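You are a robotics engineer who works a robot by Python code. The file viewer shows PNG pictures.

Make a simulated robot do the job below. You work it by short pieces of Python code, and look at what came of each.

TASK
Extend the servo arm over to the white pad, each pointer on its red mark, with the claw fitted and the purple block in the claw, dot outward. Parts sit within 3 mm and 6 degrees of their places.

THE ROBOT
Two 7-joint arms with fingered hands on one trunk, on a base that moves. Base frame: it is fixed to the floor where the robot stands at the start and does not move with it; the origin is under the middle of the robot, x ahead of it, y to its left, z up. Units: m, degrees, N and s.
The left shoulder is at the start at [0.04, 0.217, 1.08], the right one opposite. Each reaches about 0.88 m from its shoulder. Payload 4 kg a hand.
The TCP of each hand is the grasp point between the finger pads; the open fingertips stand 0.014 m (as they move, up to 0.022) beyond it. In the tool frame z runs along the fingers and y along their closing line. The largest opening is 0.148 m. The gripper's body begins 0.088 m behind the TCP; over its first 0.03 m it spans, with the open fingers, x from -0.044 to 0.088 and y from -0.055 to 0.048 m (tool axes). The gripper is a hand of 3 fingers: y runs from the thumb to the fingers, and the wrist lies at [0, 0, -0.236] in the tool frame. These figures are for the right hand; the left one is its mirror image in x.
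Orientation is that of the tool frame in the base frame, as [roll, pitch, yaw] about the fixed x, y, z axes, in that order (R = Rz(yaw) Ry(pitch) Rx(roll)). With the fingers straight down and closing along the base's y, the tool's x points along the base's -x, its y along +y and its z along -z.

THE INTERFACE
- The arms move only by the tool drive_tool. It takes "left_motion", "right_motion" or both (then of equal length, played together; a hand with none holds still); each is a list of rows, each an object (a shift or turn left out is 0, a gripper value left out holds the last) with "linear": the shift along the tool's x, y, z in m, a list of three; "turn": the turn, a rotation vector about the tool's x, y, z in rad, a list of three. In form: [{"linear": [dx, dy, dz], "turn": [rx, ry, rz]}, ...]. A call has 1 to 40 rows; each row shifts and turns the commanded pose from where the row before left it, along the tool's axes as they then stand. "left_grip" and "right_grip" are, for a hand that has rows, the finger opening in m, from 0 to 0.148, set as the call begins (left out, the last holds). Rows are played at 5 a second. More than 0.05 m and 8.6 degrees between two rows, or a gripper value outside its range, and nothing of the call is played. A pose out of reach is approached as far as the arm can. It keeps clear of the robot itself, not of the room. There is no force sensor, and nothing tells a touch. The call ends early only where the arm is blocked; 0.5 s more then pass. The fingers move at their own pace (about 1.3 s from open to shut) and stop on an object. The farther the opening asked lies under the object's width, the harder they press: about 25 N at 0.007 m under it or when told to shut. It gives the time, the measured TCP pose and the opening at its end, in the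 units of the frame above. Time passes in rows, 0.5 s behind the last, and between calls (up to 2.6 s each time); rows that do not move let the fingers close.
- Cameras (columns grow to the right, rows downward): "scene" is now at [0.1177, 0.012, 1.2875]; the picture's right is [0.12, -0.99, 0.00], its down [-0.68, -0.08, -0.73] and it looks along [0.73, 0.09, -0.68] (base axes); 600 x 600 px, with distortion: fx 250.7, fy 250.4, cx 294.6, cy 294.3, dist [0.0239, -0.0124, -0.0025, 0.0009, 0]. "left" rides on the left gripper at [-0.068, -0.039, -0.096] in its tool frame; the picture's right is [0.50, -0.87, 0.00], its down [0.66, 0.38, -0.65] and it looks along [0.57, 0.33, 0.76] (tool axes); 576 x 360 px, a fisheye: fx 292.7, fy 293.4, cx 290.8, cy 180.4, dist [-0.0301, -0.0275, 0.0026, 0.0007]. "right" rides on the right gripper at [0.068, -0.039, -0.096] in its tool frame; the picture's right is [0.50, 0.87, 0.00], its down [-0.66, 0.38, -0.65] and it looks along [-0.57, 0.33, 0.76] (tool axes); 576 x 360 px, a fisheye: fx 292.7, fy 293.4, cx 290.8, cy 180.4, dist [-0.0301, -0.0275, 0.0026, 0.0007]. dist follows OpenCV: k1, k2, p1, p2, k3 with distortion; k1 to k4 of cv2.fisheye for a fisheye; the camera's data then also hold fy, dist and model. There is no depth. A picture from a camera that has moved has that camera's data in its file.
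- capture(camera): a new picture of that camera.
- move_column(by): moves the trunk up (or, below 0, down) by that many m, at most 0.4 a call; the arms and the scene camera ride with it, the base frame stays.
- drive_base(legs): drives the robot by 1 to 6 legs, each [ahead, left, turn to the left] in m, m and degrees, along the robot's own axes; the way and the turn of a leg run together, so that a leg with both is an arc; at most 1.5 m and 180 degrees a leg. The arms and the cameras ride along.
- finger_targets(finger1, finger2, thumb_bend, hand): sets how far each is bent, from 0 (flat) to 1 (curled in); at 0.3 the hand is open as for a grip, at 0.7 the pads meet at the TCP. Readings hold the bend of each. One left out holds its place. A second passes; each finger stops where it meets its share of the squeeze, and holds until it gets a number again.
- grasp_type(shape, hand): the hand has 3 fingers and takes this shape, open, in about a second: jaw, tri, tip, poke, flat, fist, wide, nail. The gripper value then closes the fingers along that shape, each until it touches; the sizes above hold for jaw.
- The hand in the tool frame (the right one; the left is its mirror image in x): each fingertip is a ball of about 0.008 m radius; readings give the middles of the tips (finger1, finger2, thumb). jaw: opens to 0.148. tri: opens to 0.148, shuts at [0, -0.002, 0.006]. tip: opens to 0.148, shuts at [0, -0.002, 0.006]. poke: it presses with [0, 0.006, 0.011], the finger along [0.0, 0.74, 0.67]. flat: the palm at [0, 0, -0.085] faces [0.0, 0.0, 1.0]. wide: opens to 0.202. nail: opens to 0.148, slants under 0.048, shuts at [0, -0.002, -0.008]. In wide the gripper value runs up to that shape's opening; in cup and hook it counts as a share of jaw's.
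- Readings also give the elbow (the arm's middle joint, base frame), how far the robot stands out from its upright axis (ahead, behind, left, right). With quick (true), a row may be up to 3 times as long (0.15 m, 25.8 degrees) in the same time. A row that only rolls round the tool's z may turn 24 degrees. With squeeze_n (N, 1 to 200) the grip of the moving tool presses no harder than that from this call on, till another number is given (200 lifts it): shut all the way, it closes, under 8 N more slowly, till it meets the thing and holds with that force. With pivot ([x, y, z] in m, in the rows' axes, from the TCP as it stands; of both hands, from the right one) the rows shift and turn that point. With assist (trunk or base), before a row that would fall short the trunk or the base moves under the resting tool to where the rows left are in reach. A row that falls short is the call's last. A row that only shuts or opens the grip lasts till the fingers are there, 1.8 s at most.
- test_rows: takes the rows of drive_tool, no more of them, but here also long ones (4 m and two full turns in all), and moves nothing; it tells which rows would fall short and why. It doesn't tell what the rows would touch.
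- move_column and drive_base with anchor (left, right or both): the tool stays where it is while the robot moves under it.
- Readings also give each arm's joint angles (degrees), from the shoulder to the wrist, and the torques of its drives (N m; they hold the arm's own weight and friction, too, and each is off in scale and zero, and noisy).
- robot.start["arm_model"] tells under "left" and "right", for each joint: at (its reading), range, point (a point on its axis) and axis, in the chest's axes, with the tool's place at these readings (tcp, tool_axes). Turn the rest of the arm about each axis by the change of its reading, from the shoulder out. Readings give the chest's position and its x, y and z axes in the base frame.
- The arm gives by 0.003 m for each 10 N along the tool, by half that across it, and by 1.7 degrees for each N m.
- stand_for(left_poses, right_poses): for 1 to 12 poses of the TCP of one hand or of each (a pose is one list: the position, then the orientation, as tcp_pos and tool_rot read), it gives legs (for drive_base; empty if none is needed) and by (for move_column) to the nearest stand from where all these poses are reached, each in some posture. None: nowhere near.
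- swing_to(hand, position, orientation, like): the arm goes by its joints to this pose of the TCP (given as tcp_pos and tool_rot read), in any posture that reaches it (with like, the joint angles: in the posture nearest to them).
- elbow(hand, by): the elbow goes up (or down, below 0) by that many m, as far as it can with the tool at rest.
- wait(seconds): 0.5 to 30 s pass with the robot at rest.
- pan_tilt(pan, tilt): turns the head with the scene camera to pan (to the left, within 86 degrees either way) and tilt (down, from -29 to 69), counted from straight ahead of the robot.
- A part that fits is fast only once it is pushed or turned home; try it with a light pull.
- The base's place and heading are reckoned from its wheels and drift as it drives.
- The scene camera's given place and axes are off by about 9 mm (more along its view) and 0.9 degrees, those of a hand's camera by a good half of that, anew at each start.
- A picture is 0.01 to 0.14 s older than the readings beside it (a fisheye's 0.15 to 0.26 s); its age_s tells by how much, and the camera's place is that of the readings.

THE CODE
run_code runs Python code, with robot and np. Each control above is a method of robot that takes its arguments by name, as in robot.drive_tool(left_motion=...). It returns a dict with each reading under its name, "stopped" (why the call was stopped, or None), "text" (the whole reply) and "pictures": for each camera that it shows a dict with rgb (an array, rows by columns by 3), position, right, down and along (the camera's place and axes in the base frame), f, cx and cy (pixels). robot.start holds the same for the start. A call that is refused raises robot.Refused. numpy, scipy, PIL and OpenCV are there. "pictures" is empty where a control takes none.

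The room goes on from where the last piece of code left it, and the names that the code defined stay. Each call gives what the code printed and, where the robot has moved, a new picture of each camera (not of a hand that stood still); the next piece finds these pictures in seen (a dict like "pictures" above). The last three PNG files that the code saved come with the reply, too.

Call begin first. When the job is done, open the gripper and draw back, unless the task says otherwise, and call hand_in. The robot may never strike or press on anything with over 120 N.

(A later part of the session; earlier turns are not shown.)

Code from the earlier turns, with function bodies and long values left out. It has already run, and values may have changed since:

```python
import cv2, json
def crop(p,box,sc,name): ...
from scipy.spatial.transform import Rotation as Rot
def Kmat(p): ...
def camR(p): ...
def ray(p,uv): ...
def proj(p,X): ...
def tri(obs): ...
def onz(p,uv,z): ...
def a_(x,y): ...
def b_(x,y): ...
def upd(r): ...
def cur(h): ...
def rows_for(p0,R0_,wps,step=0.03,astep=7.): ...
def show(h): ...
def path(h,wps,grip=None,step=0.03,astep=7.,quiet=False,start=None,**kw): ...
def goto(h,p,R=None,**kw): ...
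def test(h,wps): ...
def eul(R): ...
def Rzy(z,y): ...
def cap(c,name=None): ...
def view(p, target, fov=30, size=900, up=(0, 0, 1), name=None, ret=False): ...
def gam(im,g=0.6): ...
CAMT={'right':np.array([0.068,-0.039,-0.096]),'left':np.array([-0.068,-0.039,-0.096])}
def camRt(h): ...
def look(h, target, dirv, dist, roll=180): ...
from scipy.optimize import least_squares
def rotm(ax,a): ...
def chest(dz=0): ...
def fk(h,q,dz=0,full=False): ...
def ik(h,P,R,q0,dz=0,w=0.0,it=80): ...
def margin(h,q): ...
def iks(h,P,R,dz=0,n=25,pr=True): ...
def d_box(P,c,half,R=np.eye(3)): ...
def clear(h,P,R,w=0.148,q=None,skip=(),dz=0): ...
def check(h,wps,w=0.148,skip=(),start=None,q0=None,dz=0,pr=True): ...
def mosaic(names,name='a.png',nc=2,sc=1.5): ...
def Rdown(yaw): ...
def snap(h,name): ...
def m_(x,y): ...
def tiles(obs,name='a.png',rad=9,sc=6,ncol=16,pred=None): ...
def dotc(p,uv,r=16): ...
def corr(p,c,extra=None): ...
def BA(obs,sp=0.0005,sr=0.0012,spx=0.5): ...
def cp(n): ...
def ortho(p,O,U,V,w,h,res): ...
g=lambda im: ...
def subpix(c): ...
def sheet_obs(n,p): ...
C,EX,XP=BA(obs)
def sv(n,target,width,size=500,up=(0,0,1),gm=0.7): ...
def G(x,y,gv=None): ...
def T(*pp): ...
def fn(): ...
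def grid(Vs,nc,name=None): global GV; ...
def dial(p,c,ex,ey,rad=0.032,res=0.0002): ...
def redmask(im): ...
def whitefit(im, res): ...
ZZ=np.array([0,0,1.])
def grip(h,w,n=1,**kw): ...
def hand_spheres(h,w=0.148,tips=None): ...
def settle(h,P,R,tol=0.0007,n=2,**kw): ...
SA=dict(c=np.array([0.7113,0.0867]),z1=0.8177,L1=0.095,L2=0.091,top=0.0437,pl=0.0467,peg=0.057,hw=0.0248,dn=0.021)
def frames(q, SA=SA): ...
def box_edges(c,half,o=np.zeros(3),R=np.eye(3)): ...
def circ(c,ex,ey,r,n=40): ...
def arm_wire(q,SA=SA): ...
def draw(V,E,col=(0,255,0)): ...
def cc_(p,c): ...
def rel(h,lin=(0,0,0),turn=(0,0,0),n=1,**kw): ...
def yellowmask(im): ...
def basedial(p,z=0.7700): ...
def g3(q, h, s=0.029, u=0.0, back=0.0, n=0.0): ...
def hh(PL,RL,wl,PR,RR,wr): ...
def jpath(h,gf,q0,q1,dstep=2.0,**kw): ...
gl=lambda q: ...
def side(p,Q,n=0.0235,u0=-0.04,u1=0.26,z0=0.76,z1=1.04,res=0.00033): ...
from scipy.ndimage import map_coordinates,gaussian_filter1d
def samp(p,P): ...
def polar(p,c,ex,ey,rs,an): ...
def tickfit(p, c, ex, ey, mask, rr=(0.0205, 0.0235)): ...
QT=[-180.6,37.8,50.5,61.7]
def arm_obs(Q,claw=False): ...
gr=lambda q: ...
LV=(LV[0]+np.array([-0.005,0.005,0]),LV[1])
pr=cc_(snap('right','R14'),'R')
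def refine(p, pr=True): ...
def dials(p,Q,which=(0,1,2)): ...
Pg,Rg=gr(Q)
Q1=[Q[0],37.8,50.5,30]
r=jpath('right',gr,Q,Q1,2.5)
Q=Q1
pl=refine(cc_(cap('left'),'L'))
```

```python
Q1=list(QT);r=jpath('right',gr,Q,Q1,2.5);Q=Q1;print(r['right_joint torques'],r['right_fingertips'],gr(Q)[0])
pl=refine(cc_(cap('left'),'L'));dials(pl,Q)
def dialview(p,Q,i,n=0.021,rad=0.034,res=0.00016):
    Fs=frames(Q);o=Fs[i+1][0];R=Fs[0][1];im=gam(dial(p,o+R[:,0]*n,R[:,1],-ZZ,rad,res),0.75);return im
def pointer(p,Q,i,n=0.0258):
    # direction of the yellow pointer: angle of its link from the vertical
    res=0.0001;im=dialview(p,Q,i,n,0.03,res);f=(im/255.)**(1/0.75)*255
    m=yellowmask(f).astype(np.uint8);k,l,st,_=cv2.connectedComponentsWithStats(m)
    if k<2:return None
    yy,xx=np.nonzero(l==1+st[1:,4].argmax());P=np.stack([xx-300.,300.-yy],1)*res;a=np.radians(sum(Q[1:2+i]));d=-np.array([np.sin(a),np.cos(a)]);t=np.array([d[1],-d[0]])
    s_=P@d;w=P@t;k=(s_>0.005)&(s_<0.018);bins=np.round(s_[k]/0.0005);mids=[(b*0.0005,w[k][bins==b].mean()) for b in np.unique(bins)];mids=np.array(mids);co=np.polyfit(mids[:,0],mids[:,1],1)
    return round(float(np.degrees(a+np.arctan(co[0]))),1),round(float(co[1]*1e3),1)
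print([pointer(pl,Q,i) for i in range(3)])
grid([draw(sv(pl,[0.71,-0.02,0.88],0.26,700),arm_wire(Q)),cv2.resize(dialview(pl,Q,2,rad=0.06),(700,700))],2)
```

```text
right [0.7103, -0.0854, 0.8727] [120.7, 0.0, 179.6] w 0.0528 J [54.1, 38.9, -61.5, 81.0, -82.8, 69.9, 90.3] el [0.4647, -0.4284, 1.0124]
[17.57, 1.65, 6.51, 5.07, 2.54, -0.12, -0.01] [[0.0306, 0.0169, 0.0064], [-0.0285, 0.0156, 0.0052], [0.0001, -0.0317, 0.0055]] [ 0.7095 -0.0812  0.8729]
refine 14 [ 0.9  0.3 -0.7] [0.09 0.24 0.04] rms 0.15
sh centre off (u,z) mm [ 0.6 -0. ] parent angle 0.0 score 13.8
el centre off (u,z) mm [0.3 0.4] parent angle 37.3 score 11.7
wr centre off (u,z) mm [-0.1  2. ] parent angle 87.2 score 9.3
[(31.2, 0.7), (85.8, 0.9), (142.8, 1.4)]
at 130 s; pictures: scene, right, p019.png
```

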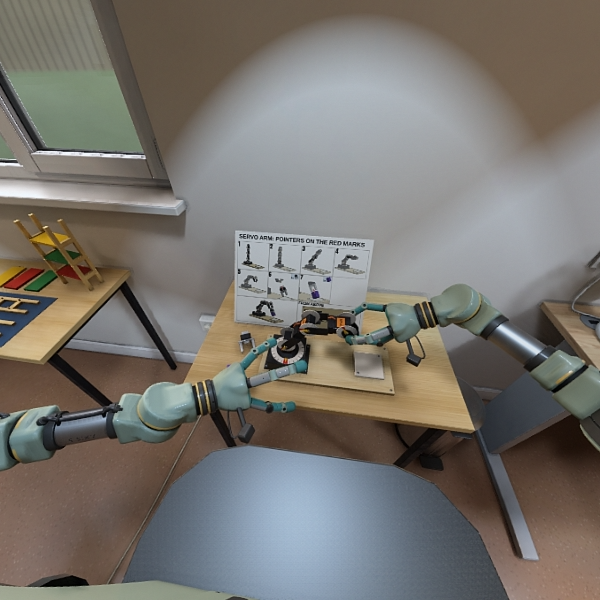

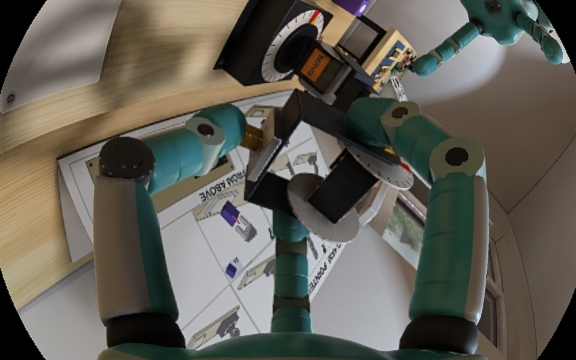

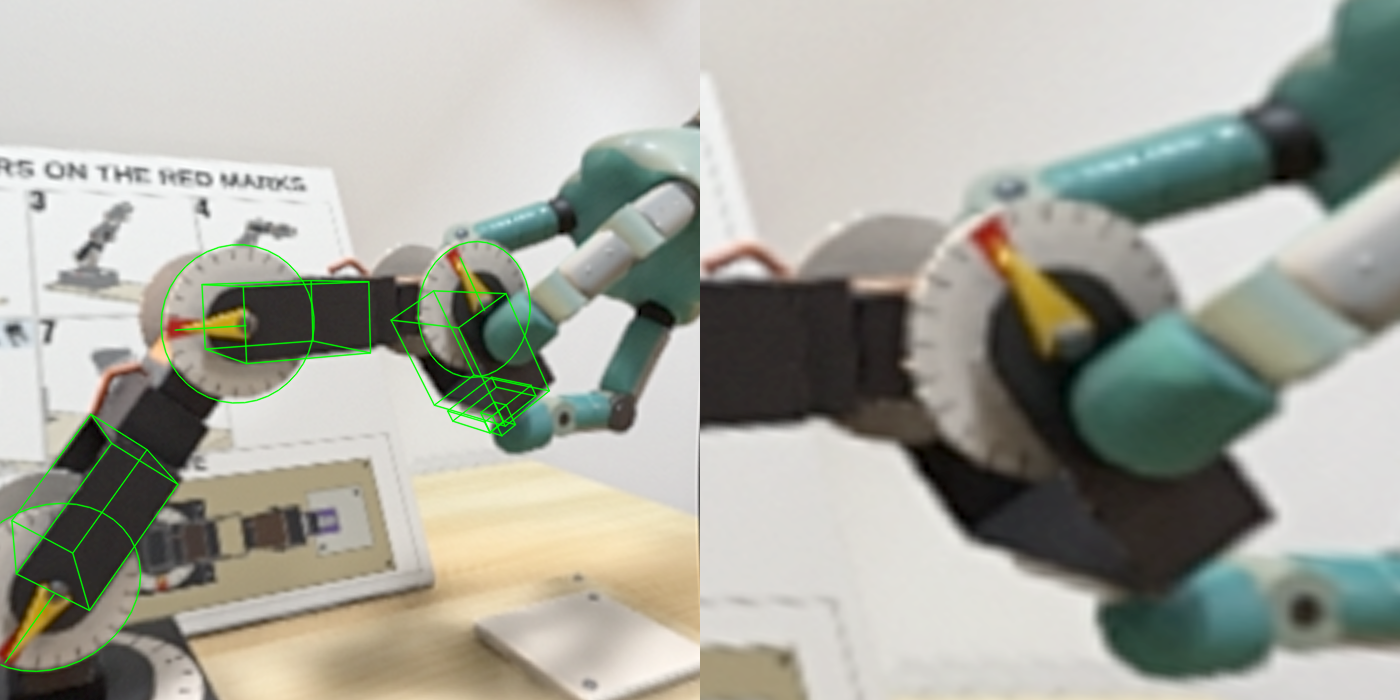

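```python
def edge_pts(p,segs,n=8,rng_=4.,sign=None):
    # for each 3D segment: strongest colour edge near its projection; returns list (seg index, t, uv, normal, strength)
    im=p['rgb'].astype(float);out=[]
    for i,(A,B) in enumerate(segs):
        for t in (np.arange(n)+.5)/n:
            X=A+(B-A)*t;uv,uv2=proj(p,[X,X+(B-A)*0.01]);d=uv2-uv;d/=np.linalg.norm(d);nr=np.array([-d[1],d[0]])
            k=np.arange(-rng_-1,rng_+1.01,0.25);P=uv+k[:,None,None]*nr+np.array([-.7,0,.7])[None,:,None]*d
            if P.min()<1 or P[...,0].max()>im.shape[1]-2 or P[...,1].max()>im.shape[0]-2:continue
            I=np.stack([map_coordinates(im[...,c],[P[...,1],P[...,0]],order=1).mean(1) for c in range(3)],-1)
            gq=np.linalg.norm(gaussian_filter1d(I,2.5,axis=0,order=1),axis=1)*4;gw=gq*np.exp(-k**2/(2*rng_**2));j=gw[4:-4].argmax()+4
            if j in(4,len(k)-5) or gq[j]<5:continue
            den=gq[j-1]-2*gq[j]+gq[j+1];off=k[j]+(np.clip(0.5*(gq[j-1]-gq[j+1])/den,-2,2)*0.25 if den<0 else 0)
            out.append((i,t,uv+off*nr,nr,gq[j]))
    return out
def edge_fit(model,x0,pics,sig,n=8,rngs=(4,3,2),pr=True):
    # model(x,j) -> list of segments for picture j
    x=np.array(x0,float);x0=x.copy();sig=np.array(sig,float)
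    for rg in rngs:
        M=[edge_pts(p,model(x,j),n,rg) for j,p in enumerate(pics)]
        def f(x):
            r=[]
            for j,p in enumerate(pics):
                S=model(x,j)
                if not M[j]:continue
                P=np.array([S[i][0]+(S[i][1]-S[i][0])*t for i,t,_,_,_ in M[j]]);uv=proj(p,P)
                r.append(((uv-np.array([m[2] for m in M[j]]))*np.array([m[3] for m in M[j]])).sum(1)/0.5)
            return np.r_[np.concatenate(r),(x-x0)/sig]
        sol=least_squares(f,x,x_scale=sig,loss='cauchy',f_scale=1.5);x=sol.x
    if pr:print('edge fit',x.round(4),'n',[len(m) for m in M],'med px %.2f'%(np.median(np.abs(sol.fun[:-len(x)]))*0.5))
    return x,M
def seg(o,R,a,b): return (o+R@np.array(a),o+R@np.array(b))
Q0=[Q[0],37.3,49.9,59.3];r=jpath('right',gr,Q0,[Q[0],37.9,50.6,62.2],1.0)
pl=refine(cc_(cap('left'),'L'));dials(pl,Q)
def l3model(x,j):
    o,R=frames([Q[0],37.8,50.5,x[0]-88.3])[3];o=o+np.array([0,x[1],x[2]]);hw=SA['hw'];t=SA['top']
    return [seg(o,R,(hw,-.012,t),(hw,.012,t)),seg(o,R,(hw,-.012,.032),(hw,-.012,t)),seg(o,R,(hw,.012,.027),(hw,.012,t))]
x,M=edge_fit(l3model,[149,-0.0005,0],[pl],[5,0.0003,0.0003])
V=sv(pl,frames(Q)[3][0],0.12,700);draw(V,[np.array(s_) for s_ in l3model(x,0)]);grid([V],1)
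```

```text
right [0.7101, -0.0823, 0.8701] [116.2, 0.3, 179.8] w 0.053 J [51.4, 38.1, -59.0, 78.5, -78.8, 70.3, 84.7] el [0.4564, -0.4223, 0.9974]
refine 13 [ 1.1  0.4 -0.7] [0.06 0.21 0.02] rms 0.16
sh centre off (u,z) mm [ 0.8 -0.4] parent angle 0.0 score 13.6
el centre off (u,z) mm [0.3 0.4] parent angle 37.2 score 11.7
wr centre off (u,z) mm [-0.3  2.4] parent angle 87.0 score 10.1
edge fit [149.6344  -0.0003   0.0012] n [22] med px 0.16
at 131 s; pictures: scene, right, p020.png
```

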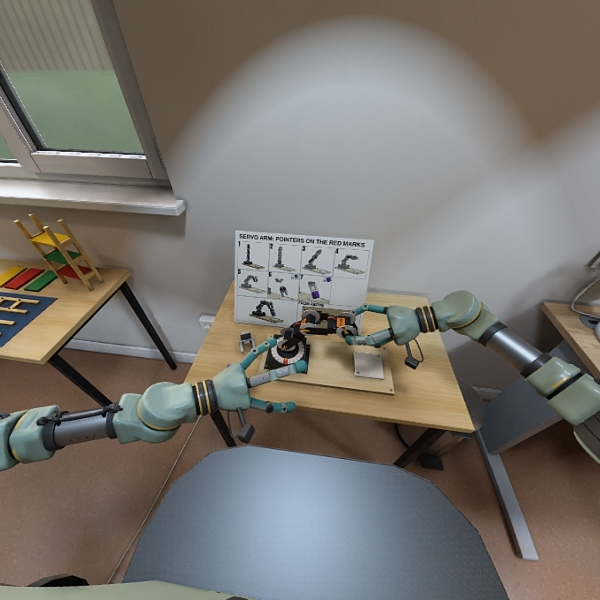

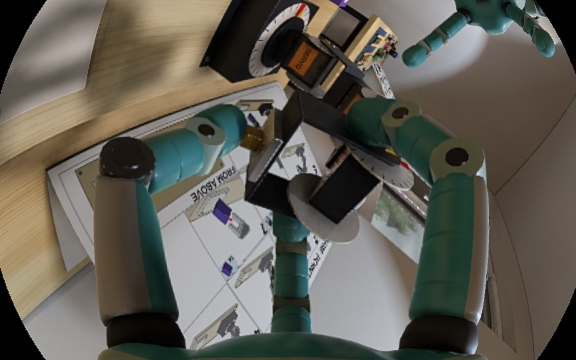

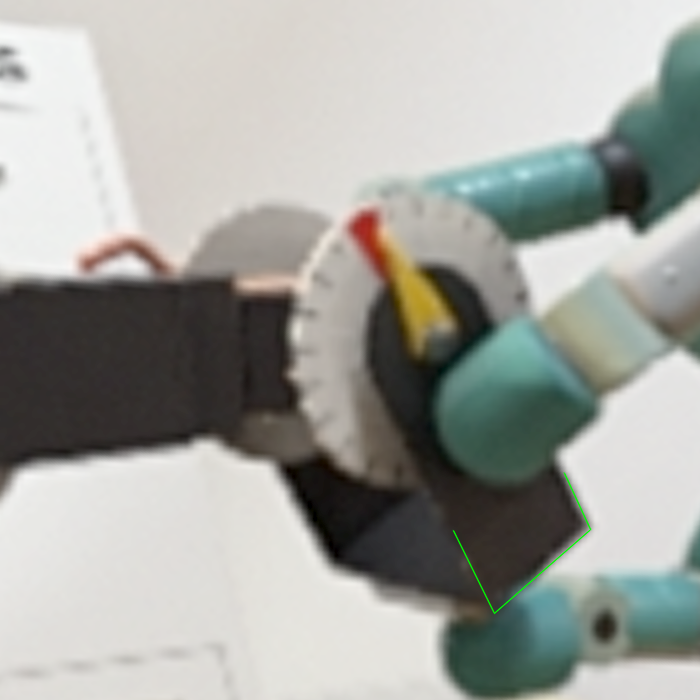

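```python
def wmove(h,d,n=1,**kw):
    R=cur(h)[1];return rel(h,lin=R.inv().apply(np.array(d,float)),n=n,**kw)
r=wmove('right',[0,-0.001,-0.003],n=3)
pl=refine(cc_(cap('left'),'L'));dials(pl,Q)
r=grip('right',0.088,n=6);show('right')
r=rel('right',lin=(0,0,-0.07),n=4)
pl=refine(cc_(snap('left','L9'),'L'));dials(pl,Q)
x,M=edge_fit(l3model,[150,-0.0005,0],[pl],[5,0.0003,0.0003])
pr=refine(cc_(snap('right','R15'),'R'))
grid([draw(sv(pl,[0.71,-0.0,0.86],0.28,800),arm_wire(Q)),draw(sv(pr,frames(Q)[3][0]+[0,-0.015,-0.025],0.13,800),arm_wire(Q))],2)
```

```text
right [0.7095, -0.0836, 0.8701] [116.0, 0.3, 179.6] w 0.0529 J [51.3, 38.0, -59.0, 78.2, -78.6, 70.4, 84.2] el [0.4564, -0.4223, 0.9974]
refine 13 [ 0.6  0.3 -0.7] [0.09 0.1  0.09] rms 0.18
sh centre off (u,z) mm [ 0.6 -0.4] parent angle 0.1 score 13.3
el centre off (u,z) mm [0.3 0.3] parent angle 37.3 score 11.7
wr centre off (u,z) mm [-0.3  2.6] parent angle 86.7 score 9.3
right w 0.0874 [0.46, 0.46, 0.46] [[0.0463, 0.0265, 0.0058], [-0.0447, 0.0258, 0.0058], [-0.0002, -0.0522, 0.0059]]
right [0.7094, -0.0815, 0.8694] [116.0, 0.2, 179.6] w 0.0874 J [51.1, 37.9, -58.9, 78.1, -78.6, 70.3, 84.1] el [0.4572, -0.423, 0.9999]
right [0.7088, -0.1441, 0.9005] [116.0, 0.2, 179.6] w 0.0874 J [53.2, 44.6, -57.6, 77.8, -75.7, 77.5, 79.1] el [0.4431, -0.4542, 1.0236]
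refine 13 [ 0.5  0.3 -0.9] [0.1  0.11 0.08] rms 0.17
sh centre off (u,z) mm [ 0.5 -0.3] parent angle 0.1 score 13.6
el centre off (u,z) mm [0.3 0.4] parent angle 37.4 score 12.1
wr centre off (u,z) mm [-0.1  2. ] parent angle 87.1 score 9.9
edge fit [150.2493  -0.0002   0.0006] n [22] med px 0.12
refine 11 [0.  0.1 0.2] [-0.04 -0.09 -0.1 ] rms 0.11
at 137 s; pictures: scene, right, p021.png
```

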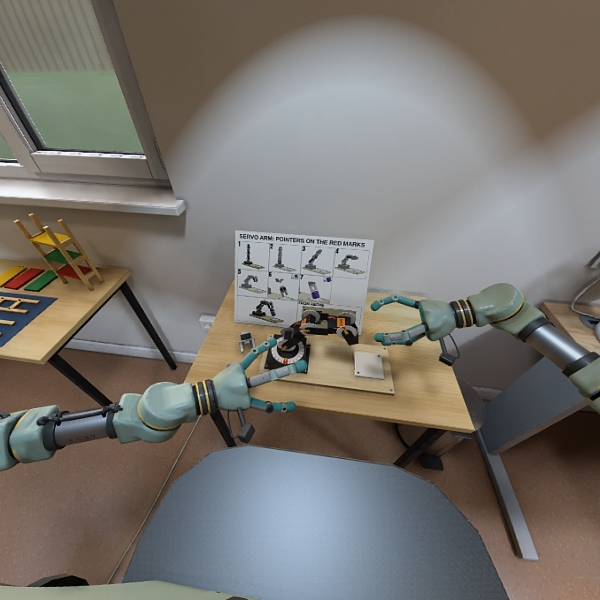

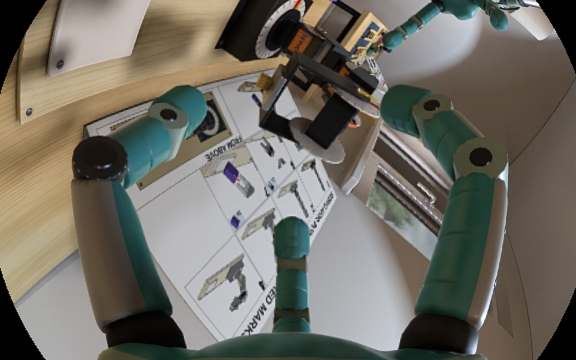

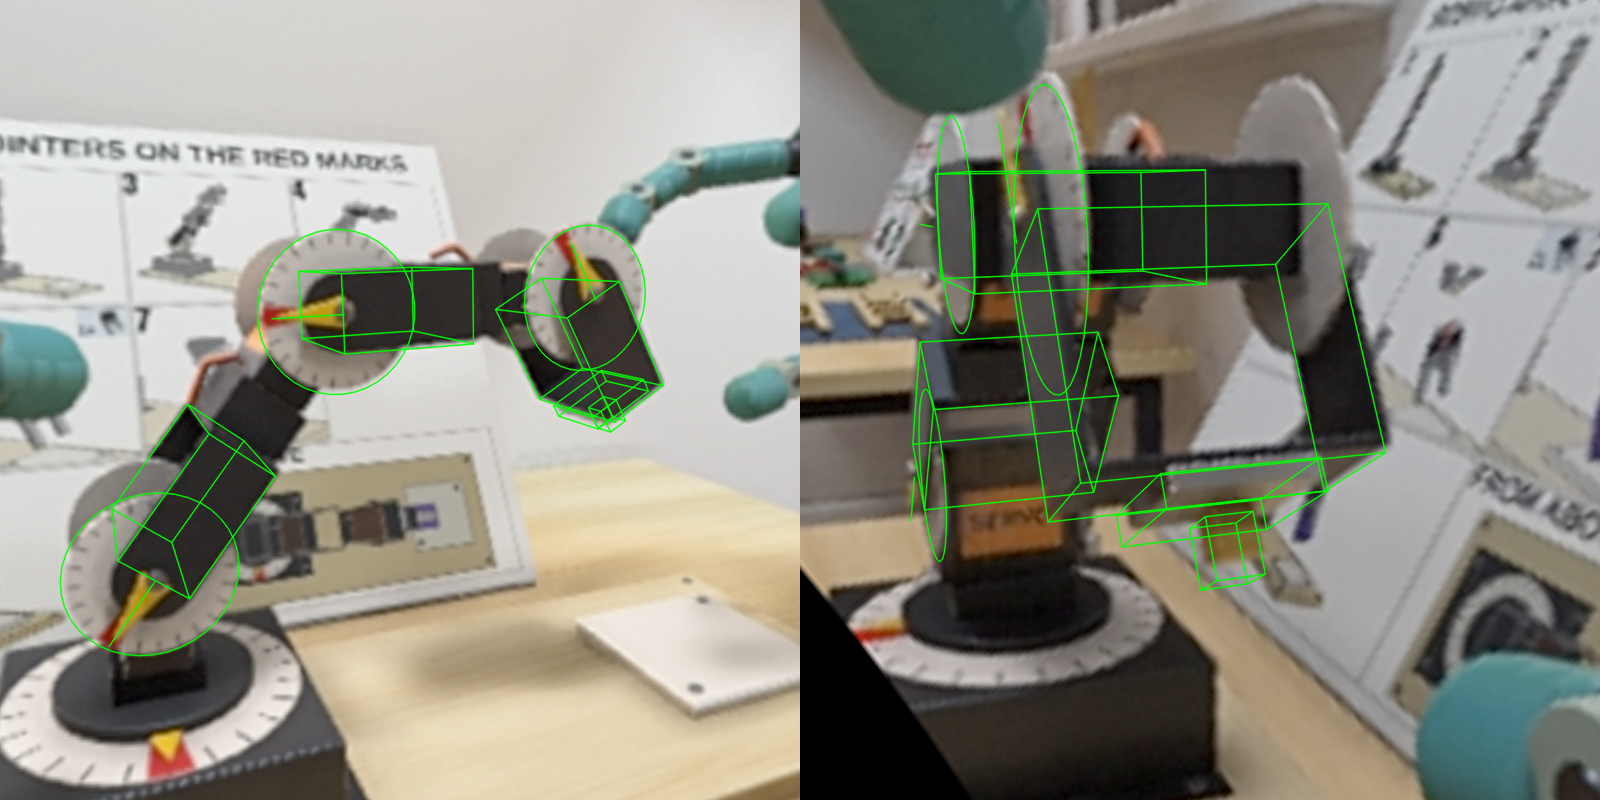

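```python
Q=[-180.6,37.4,49.7,63.3];arm_obs(Q)
zc=np.array([np.cos(np.radians(203.5)),np.sin(np.radians(203.5)),0]);CO=np.array([0.7779,0.2335,0.7335])
# grasp orientation: thumb toward the jaws
RC=Rzy([0,0,-1],-zc);print(eul(RC),'cam dir',RC.apply(-CAMT['left']/0.124))
gp=CO+zc*0.022
lv=[([0.56,0.20,0.93],Rzy([0.3,-0.6,-0.6],[-0.7,0,-0.3])),([0.66,0.27,0.92],Rdown(60)),(gp+[0,0.01,0.09],Rdown(20)),(gp+[0.0,0.01,0.06],Rdown(0)),(gp+[0,0,0.07],Rdown(-30)),(gp+[0,0,0.05],RC),(gp+[0,0,0.004],RC)]
check('left',lv,w=0.07,skip=('claw',))
```

```text
[180.0, 0.0, 113.50000000000001] cam dir [ 0.0698  0.6283 -0.7742]
0 [0.56 0.2  0.93] clear ('l1', 0.067) ikerr 0.0000 q [  52.   78.  -69.  133. -106.   42.   30.] m 11
1 [0.66 0.27 0.92] clear ('block', 0.132) ikerr 0.0000 q [  94.   49. -101.  103. -119.   99.   -7.] m 41
2 [0.758 0.235 0.824] clear ('sheet', 0.059) ikerr 0.0000 q [  85.   32. -105.   71. -113.   86.  -55.] m 42
3 [0.758 0.235 0.794] clear ('sheet', 0.046) ikerr 0.0000 q [  82.   30. -105.   68. -114.   83.  -75.] m 42
4 [0.758 0.225 0.804] clear ('sarm', 0.043) ikerr 0.0000 q [  83.   30. -106.   69. -113.   83. -104.] m 41
5 [0.758 0.225 0.784] clear ('sarm', 0.032) ikerr 0.0000 q [  83.   29. -109.   67. -110.   79. -140.] m 32
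6 [0.758 0.225 0.738] clear ('table', 0.001) ikerr 0.0000 q [  77.   26. -108.   62. -110.   75. -141.] m 31
at 137 s; pictures: none, as the robot has not moved
```

```python
r=path('left',lv[:2],grip=0.11)
for i,v in enumerate(lv[2:6]):
    r=goto('left',*v)
    if r['stopped']:break
    snap('left','L%d'%(10+i))
PL={n:refine(cp(n)) for n in ['L10','L11','L12','L13']}
grid([sv(PL[n],CO+zc*0.03,0.10,600,gm=0.8) for n in PL],2)
```

```text
left [0.6615, 0.2705, 0.9191] [180.0, -0.3, -120.2] w 0.1057 J [89.1, 50.2, -92.5, 103.6, -124.4, 104.8, -9.7] el [0.4677, 0.4751, 1.1704]
left [0.7589, 0.2366, 0.8199] [-180.0, 0.2, -159.9] w 0.1057 J [82.1, 32.9, -98.3, 73.0, -119.7, 90.2, -55.5] el [0.5288, 0.3897, 1.1264]
left [0.7566, 0.2359, 0.7941] [-179.6, -0.1, -179.6] w 0.1057 J [80.5, 32.0, -100.5, 70.9, -117.6, 85.9, -74.6] el [0.5264, 0.3843, 1.1178]
left [0.7589, 0.2241, 0.8035] [179.6, 0.0, 149.8] w 0.1057 J [83.3, 30.6, -104.2, 71.8, -115.0, 84.5, -102.6] el [0.5344, 0.3753, 1.1317]
left [0.7573, 0.2251, 0.7843] [-179.9, 0.0, 113.5] w 0.1057 J [82.8, 29.4, -107.8, 69.4, -111.3, 80.0, -138.6] el [0.5368, 0.3715, 1.127]
refine: too few 0
refine: too few 0
refine: too few 0
refine: too few 1
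at 153 s; pictures: scene, left, p022.png
```

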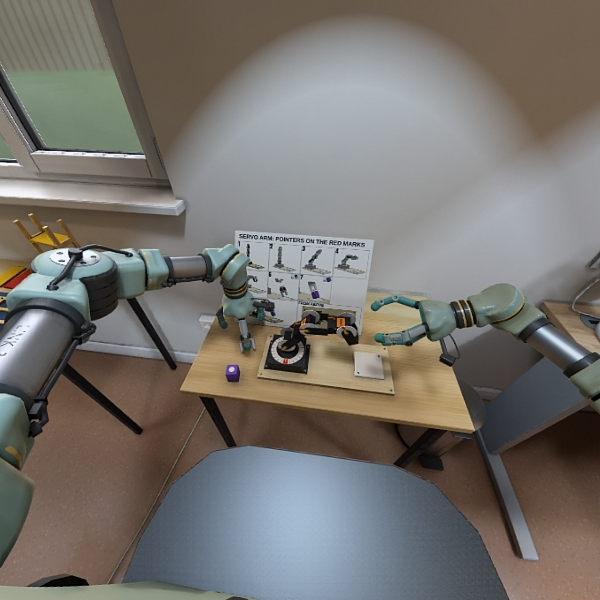

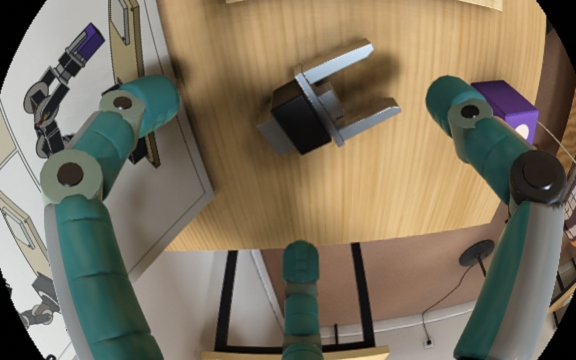

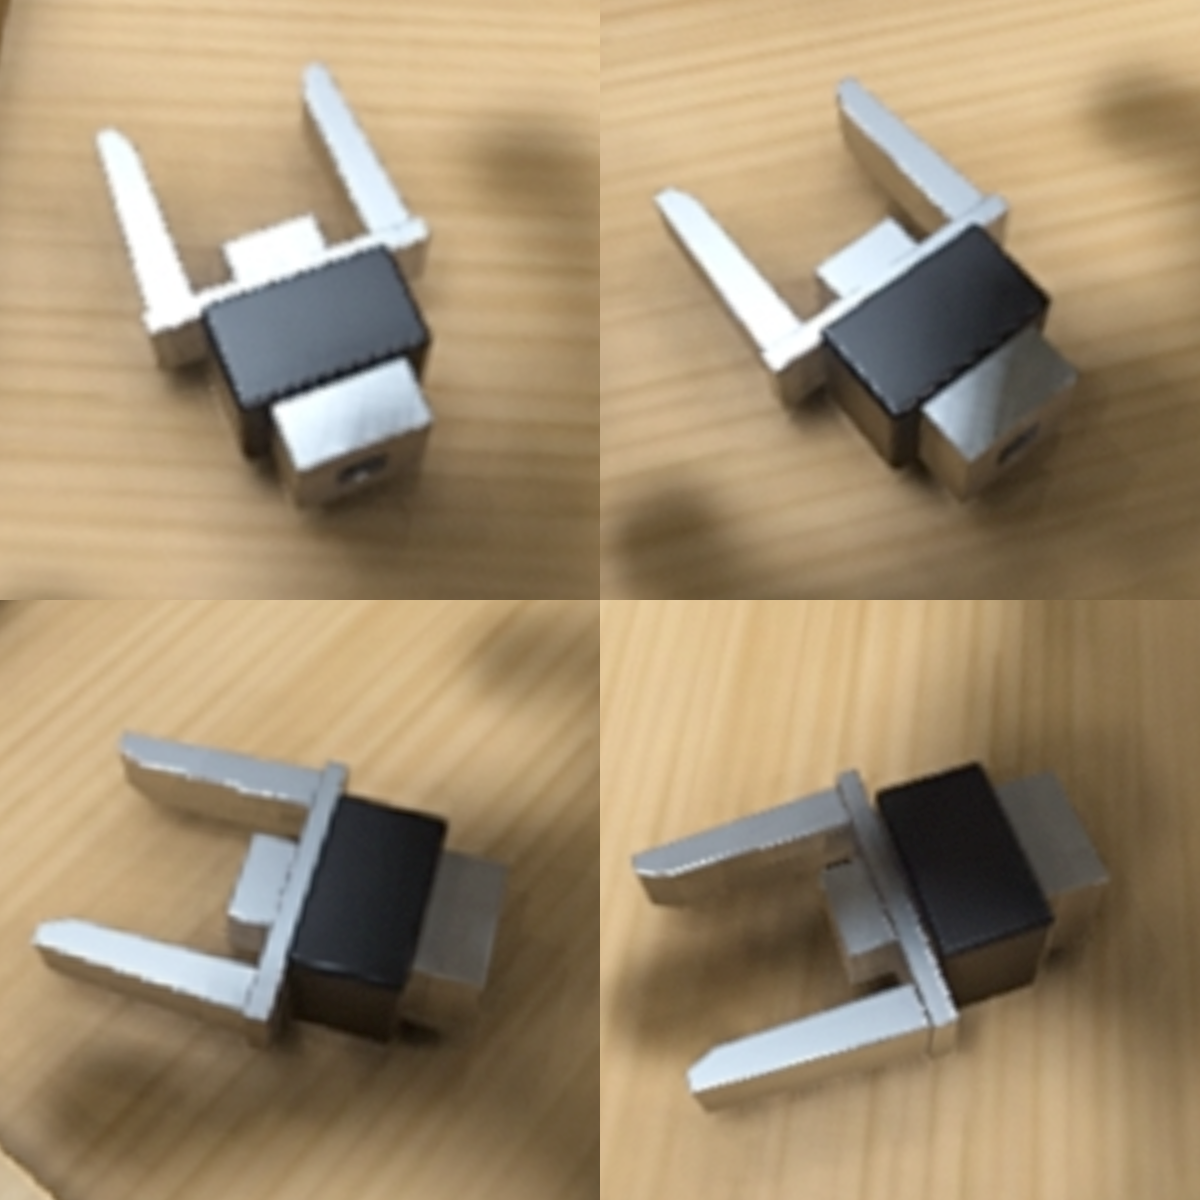

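```python
picks={
'bF-':[(202,309),(822,335),(290,960),(944,955)],'bF+':[(385,247),(974,223),(341,795),(876,793)],'bB+':[(431,337),(1049,298),(447,821),(979,762)],'bB-':[(246,408),(897,418),(406,988),(1053,920)],
'sB-':[(298,473),(969,463),(487,982),(1108,876)],'sB+':[(433,418),(1079,373),(506,865),(1055,772)],'sF-':[(272,410),(921,409)],'sF+':[(406,360),(1034,328)],
'st-':[(222,247),(816,270),(228,912),(851,953)],'st+':[(311,215),(891,218),(254,833),(821,872)],
'pB-':[(153,332),(775,369),(266,1020),(957,1018)],'pB+':[(428,235),(1008,209),(348,767),(856,769)],'pF-':[(143,317),(762,353),(244,1014),(936,1025)],'pF+':[(420,219),(997,196),(328,762),(838,775)],
'j-':[(97,133),(655,199),(34,943),(695,1091)],'j+':[(323,63),(850,76),(126,732),(632,858)],'hole':[(361,470),(1016,445)],'bBlow-':[(250,463),(897,469),(391,1042),(1034,984)],'sBlow-':[(300,510),(965,501)],'jlow-':[(39,966),(708,1112)]}
D0=dict(sx=.009,sy=.0105,sz=.011,bx=.011,by=.0145,bz=.029,px=.007,py=.0235,pz=.032,tx=.006,ty=.007,tz=.040,jx=.006,jy=.022,jz=.070)
def cpt(k,D):
    sg=-1 if k[-1]=='-' else 1;t=k[:-1]
    if k=='hole':return np.zeros(3)
    return np.array({'bF':(D['bx'],sg*D['by'],D['bz']),'bB':(D['bx'],sg*D['by'],D['sz']),'sB':(D['sx'],sg*D['sy'],0),'sF':(D['sx'],sg*D['sy'],D['sz']),'st':(D['tx'],sg*D['ty'],D['tz']),'pB':(D['px'],sg*D['py'],D['bz']),'pF':(D['px'],sg*D['py'],D['pz']),'j':(D['jx'],sg*D['jy'],D['jz']),'bBlow':(-D['bx'],sg*D['by'],D['sz']),'sBlow':(-D['sx'],sg*D['sy'],0),'jlow':(-D['jx'],sg*D['jy'],D['jz'])}[t])
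RC0=np.stack([ZZ,np.cross(zc,ZZ),zc],1);gv=GV
def f(x):
    o=x[:3];R=RC0@Rot.from_rotvec(x[3:6]).as_matrix();D=dict(zip(D0,x[6:21]));E=x[21:].reshape(4,6);r=[]
    for k,pp in picks.items():
        for q in pp:
            V,uv=G(*q,gv);j=[id(v) for v in gv[0]].index(id(V));r.append((proj(corr(V,E[j]),o+R@cpt(k,D))[0]-uv)/2.0)
    r.append((E/np.r_[[0.0007]*3,[0.002]*3]).ravel());r.append((x[6:21]-list(D0.values()))/0.003);r.append(x[4:6]/0.01)
    return np.concatenate(r)
sol=least_squares(f,np.r_[CO,0,0,0,list(D0.values()),np.zeros(24)],x_scale=1e-3,loss='soft_l1')
CD=dict(zip(D0,sol.x[6:21]));print({k:round(v*1e3,1) for k,v in CD.items()});CO=sol.x[:3];RCw=RC0@Rot.from_rotvec(sol.x[3:6]).as_matrix();print(CO,RCw,np.degrees(np.arctan2(RCw[1,2],RCw[0,2])),np.median(np.abs(sol.fun[:100]))*2,sol.x[21:].reshape(4,6))
```

```text
{'sx': np.float64(10.3), 'sy': np.float64(10.8), 'sz': np.float64(11.2), 'bx': np.float64(12.0), 'by': np.float64(15.2), 'bz': np.float64(29.7), 'px': np.float64(7.7), 'py': np.float64(23.8), 'pz': np.float64(33.5), 'tx': np.float64(5.9), 'ty': np.float64(7.8), 'tz': np.float64(41.6), 'jx': np.float64(5.4), 'jy': np.float64(20.9), 'jz': np.float64(69.8)}
[0.7789 0.233  0.7329] [[ 0.0054 -0.4045 -0.9145]
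 [ 0.0043  0.9145 -0.4045]
 [ 1.     -0.0017  0.0067]] -156.13800317006113 1.3933620360647154 [[ 0.0004  0.0002  0.0008 -0.0005  0.0003 -0.0002]
 [ 0.0001 -0.0001 -0.0001 -0.     -0.0001 -0.0002]
 [-0.001   0.0003 -0.0007 -0.     -0.0005  0.0003]
 [ 0.0003 -0.0003  0.0001  0.0004  0.0004  0.0002]]
at 153 s; pictures: none, as the robot has not moved
```

```python
p0=cur('left')[0];tot=np.zeros(3)
def wq(h,d,n=1,**kw):
    R=cur(h)[1];lin=R.inv().apply(np.array(d,float))
    return upd(robot.drive_tool(**{h+'_motion':[{'linear':[float(x)/n for x in lin],'turn':[0,0,0]}]*n},**kw))
for d in [(0,0,0),(0,0,0),(0,0,1),(0,0,1),(0,0,1),(0,0,1),(0,0,-1),(0,0,-1),(0,0,-1),(0,0,-1),(0,1,0),(0,1,0),(0,1,0),(0,-1,0),(0,-1,0),(0,-1,0),(1,0,0),(1,0,0),(1,0,0),(-1,0,0),(-1,0,0),(-1,0,0)]:
    r=wq('left',np.array(d)*1e-3,left_grip=0.056);tot+=d;print(tot,((cur('left')[0]-p0)*1e3).round(1),r['left_tool_rot'],r['left_joint angles'][:4],r['chest position'])
```

```text
[0. 0. 0.] [0. 0. 0.] [-179.9, 0.1, 113.6] [82.8, 29.4, -107.7, 69.4] [0.1756, -0.0018, 1.1759]
[0. 0. 0.] [0. 0. 0.] [-179.9, 0.1, 113.6] [82.8, 29.4, -107.7, 69.4] [0.1756, -0.0018, 1.1759]
[0. 0. 1.] [0.  0.1 0.1] [-179.9, 0.1, 113.6] [82.8, 29.4, -107.7, 69.4] [0.1756, -0.0018, 1.1759]
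[0. 0. 2.] [ 1.1 -0.2  1.8] [-180.0, 0.1, 113.7] [83.0, 29.4, -107.7, 69.5] [0.1756, -0.0017, 1.1759]
[0. 0. 3.] [ 0.6 -0.8  1.9] [-179.9, 0.1, 113.5] [83.1, 29.6, -107.8, 69.8] [0.1756, -0.0017, 1.1759]
[0. 0. 4.] [1.5 1.4 3.2] [-179.9, 0.1, 113.5] [83.2, 29.6, -107.8, 69.7] [0.1756, -0.0018, 1.1759]
[0. 0. 3.] [ 1.6 -1.6  2.6] [-179.9, 0.1, 113.5] [83.1, 29.5, -107.8, 69.7] [0.1756, -0.0018, 1.1759]
[0. 0. 2.] [ 1.9 -1.1  2.4] [-179.9, 0.1, 113.5] [83.1, 29.5, -107.8, 69.6] [0.1756, -0.0017, 1.1759]
[0. 0. 1.] [1.8 0.5 0.5] [-179.9, 0.0, 113.7] [82.9, 29.4, -107.8, 69.3] [0.1756, -0.0017, 1.1759]
[0. 0. 0.] [ 1.1 -0.2 -0.8] [-179.9, 0.1, 113.7] [82.7, 29.3, -107.8, 69.1] [0.1756, -0.0017, 1.1759]
[0. 1. 0.] [ 1.2 -0.3 -0.9] [-179.8, 0.1, 113.6] [82.7, 29.3, -107.7, 69.1] [0.1756, -0.0018, 1.1759]
[0. 2. 0.] [ 1.3  2.5 -0.8] [-179.8, 0.1, 113.6] [82.8, 29.5, -107.8, 69.1] [0.1756, -0.0018, 1.1759]
[0. 3. 0.] [1.7 4.1 0. ] [-179.8, 0.1, 113.6] [82.8, 29.7, -107.8, 69.4] [0.1756, -0.0017, 1.1759]
[0. 2. 0.] [ 0.1  1.9 -1.7] [-179.8, 0.1, 113.6] [82.7, 29.8, -107.8, 69.6] [0.1756, -0.0017, 1.1759]
[0. 1. 0.] [ 0.2  1.3 -0.6] [-179.8, 0.1, 113.6] [82.8, 29.7, -107.8, 69.5] [0.1756, -0.0018, 1.1759]
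[0. 0. 0.] [ 0.  -1.1 -0.1] [-179.9, 0.1, 113.6] [82.8, 29.5, -107.8, 69.7] [0.1756, -0.0017, 1.1759]
[1. 0. 0.] [ 1.7  0.6 -0.6] [-179.9, 0.1, 113.5] [82.9, 29.5, -107.8, 69.3] [0.1756, -0.0017, 1.1759]
[2. 0. 0.] [ 2.9  0.5 -0.5] [-179.8, 0.0, 113.7] [82.8, 29.2, -107.8, 68.7] [0.1756, -0.0018, 1.1759]
[3. 0. 0.] [ 2.8  1.4 -2. ] [-180.0, 0.1, 113.7] [82.7, 29.0, -107.7, 68.2] [0.1756, -0.0018, 1.1759]
[2. 0. 0.] [ 3.3  0.3 -1.5] [-180.0, 0.1, 113.7] [82.7, 29.1, -107.7, 68.4] [0.1756, -0.0018, 1.1759]
[1. 0. 0.] [ 1.6  0.3 -1.6] [-180.0, 0.1, 113.7] [82.8, 29.4, -107.8, 69.2] [0.1756, -0.0017, 1.1759]
[0. 0. 0.] [ 1.4  0.3 -1.1] [-180.0, 0.1, 113.7] [82.8, 29.4, -107.8, 69.3] [0.1757, -0.0018, 1.1759]
at 164 s; pictures: scene, left
```

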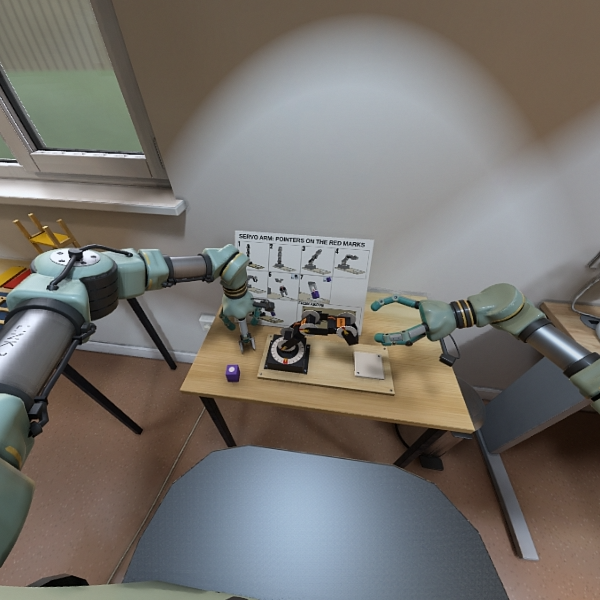

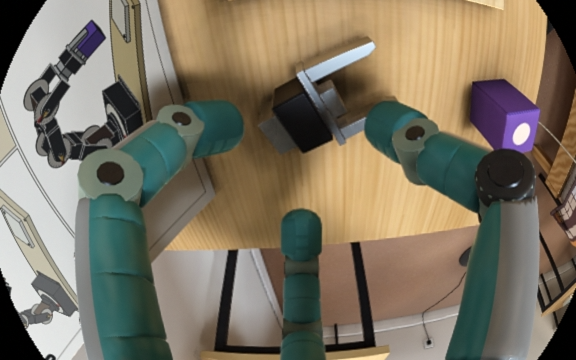

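```python
def claw_boxes(D=None):
    D=D or CD;B=[]
    B.append((np.array([0,0,D['sz']/2]),np.array([D['sx'],D['sy'],D['sz']/2])))
    B.append((np.array([0,0,(D['sz']+D['bz'])/2]),np.array([D['bx'],D['by'],(D['bz']-D['sz'])/2])))
    B.append((np.array([0,0,(D['pz']+D['bz'])/2]),np.array([D['px'],D['py'],(D['pz']-D['bz'])/2])))
    B.append((np.array([0,0,(D['pz']+D['tz'])/2]),np.array([D['tx'],D['ty'],(D['tz']-D['pz'])/2])))
    for sg in (-1,1):B.append((np.array([0,sg*0.0183,(D['pz']+D['jz'])/2]),np.array([D['jx'],0.0032,(D['jz']-D['pz'])/2])))
    return B
def claw_wire(o,R): return [e for c,h in claw_boxes() for e in box_edges(c,h,o,R)]
zc=RCw[:,2].copy();zc[2]=0;zc/=np.linalg.norm(zc);RC=Rzy([0,0,-1],-zc)
gp=CO+zc*0.025;gp[2]=0.7395
r=goto('left',gp+[0,0,0.022],RC,step=0.015,grip=0.058)
r=goto('left',gp,RC,step=0.008);print(gp)
pl=cc_(snap('left','L14'),'L')
V=draw(sv(pl,CO+zc*0.03,0.11,800,gm=0.8),claw_wire(CO,RCw));grid([V],1)
```

```text
left [0.754, 0.2228, 0.7608] [-179.9, 0.0, 113.7] w 0.0583 J [80.4, 28.6, -107.8, 68.0, -111.7, 77.8, -137.8] el [0.5369, 0.366, 1.114]
left [0.7562, 0.2236, 0.7407] [-180.0, 0.1, 113.7] w 0.0583 J [78.1, 27.4, -107.6, 64.6, -111.4, 76.0, -138.8] el [0.5421, 0.3583, 1.0994]
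[0.756  0.2229 0.7395]
at 167 s; pictures: scene, left, p023.png
```

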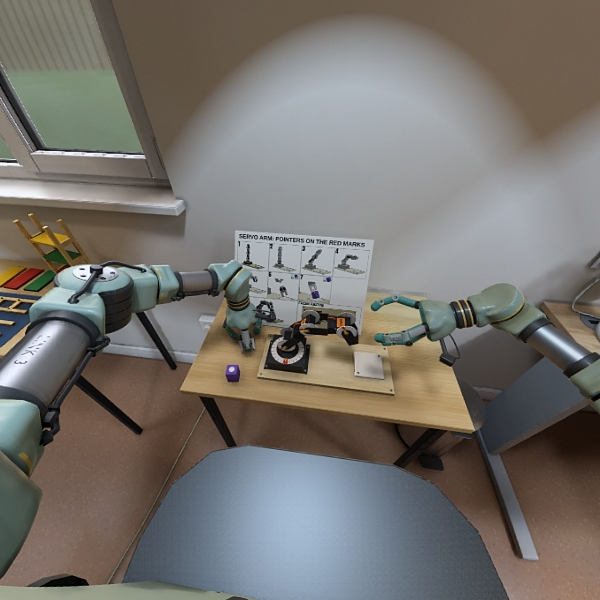

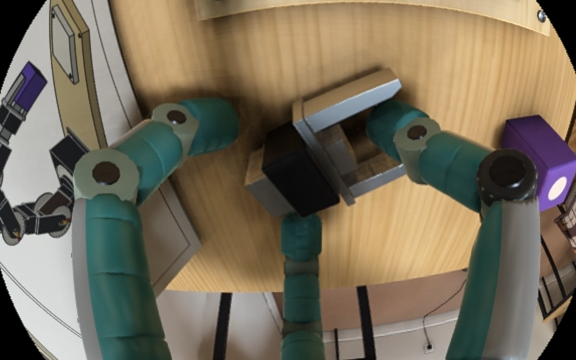

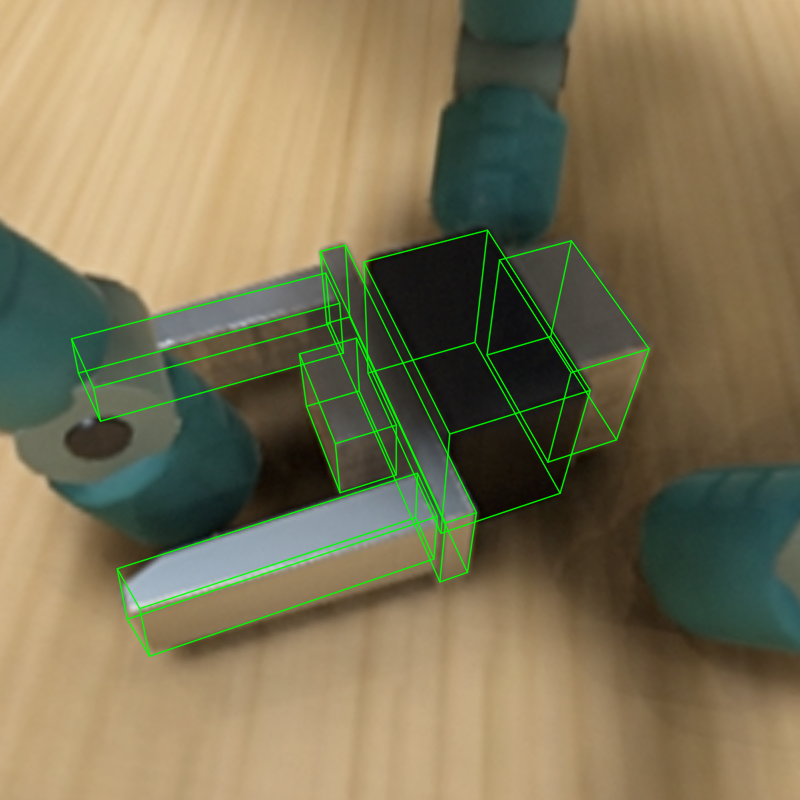

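```python
r=wq('left',[0,0,-0.0015])
r=grip('left',0.0,n=10,squeeze_n=7);show('left');p1=cc_(cap('left'),'L')
r=grip('left',0.0,n=5,squeeze_n=22);show('left');p2=cc_(cap('left'),'L')
grid([draw(sv(p,CO+zc*0.03,0.11,700,gm=0.8),claw_wire(CO,RCw)) for p in (p1,p2)],2)
```

```text
left w 0.0334 [0.61, 0.61, 0.62] [[-0.0213, 0.0118, 0.0054], [0.0218, 0.012, 0.0054], [0.0008, -0.0208, 0.0046]]
left [0.7566, 0.2237, 0.7393] [-180.0, 0.1, 113.7] w 0.0334 J [77.9, 27.2, -107.6, 64.3, -111.4, 75.8, -138.9] el [0.536, 0.357, 1.0988]
left w 0.0321 [0.62, 0.61, 0.63] [[-0.0202, 0.0126, 0.0054], [0.0204, 0.0121, 0.0052], [0.0001, -0.0195, 0.0041]]
left [0.7566, 0.2238, 0.7393] [-180.0, 0.1, 113.7] w 0.0321 J [77.8, 27.2, -107.6, 64.3, -111.4, 75.8, -138.9] el [0.536, 0.357, 1.0988]
at 172 s; pictures: scene, left, p024.png
```

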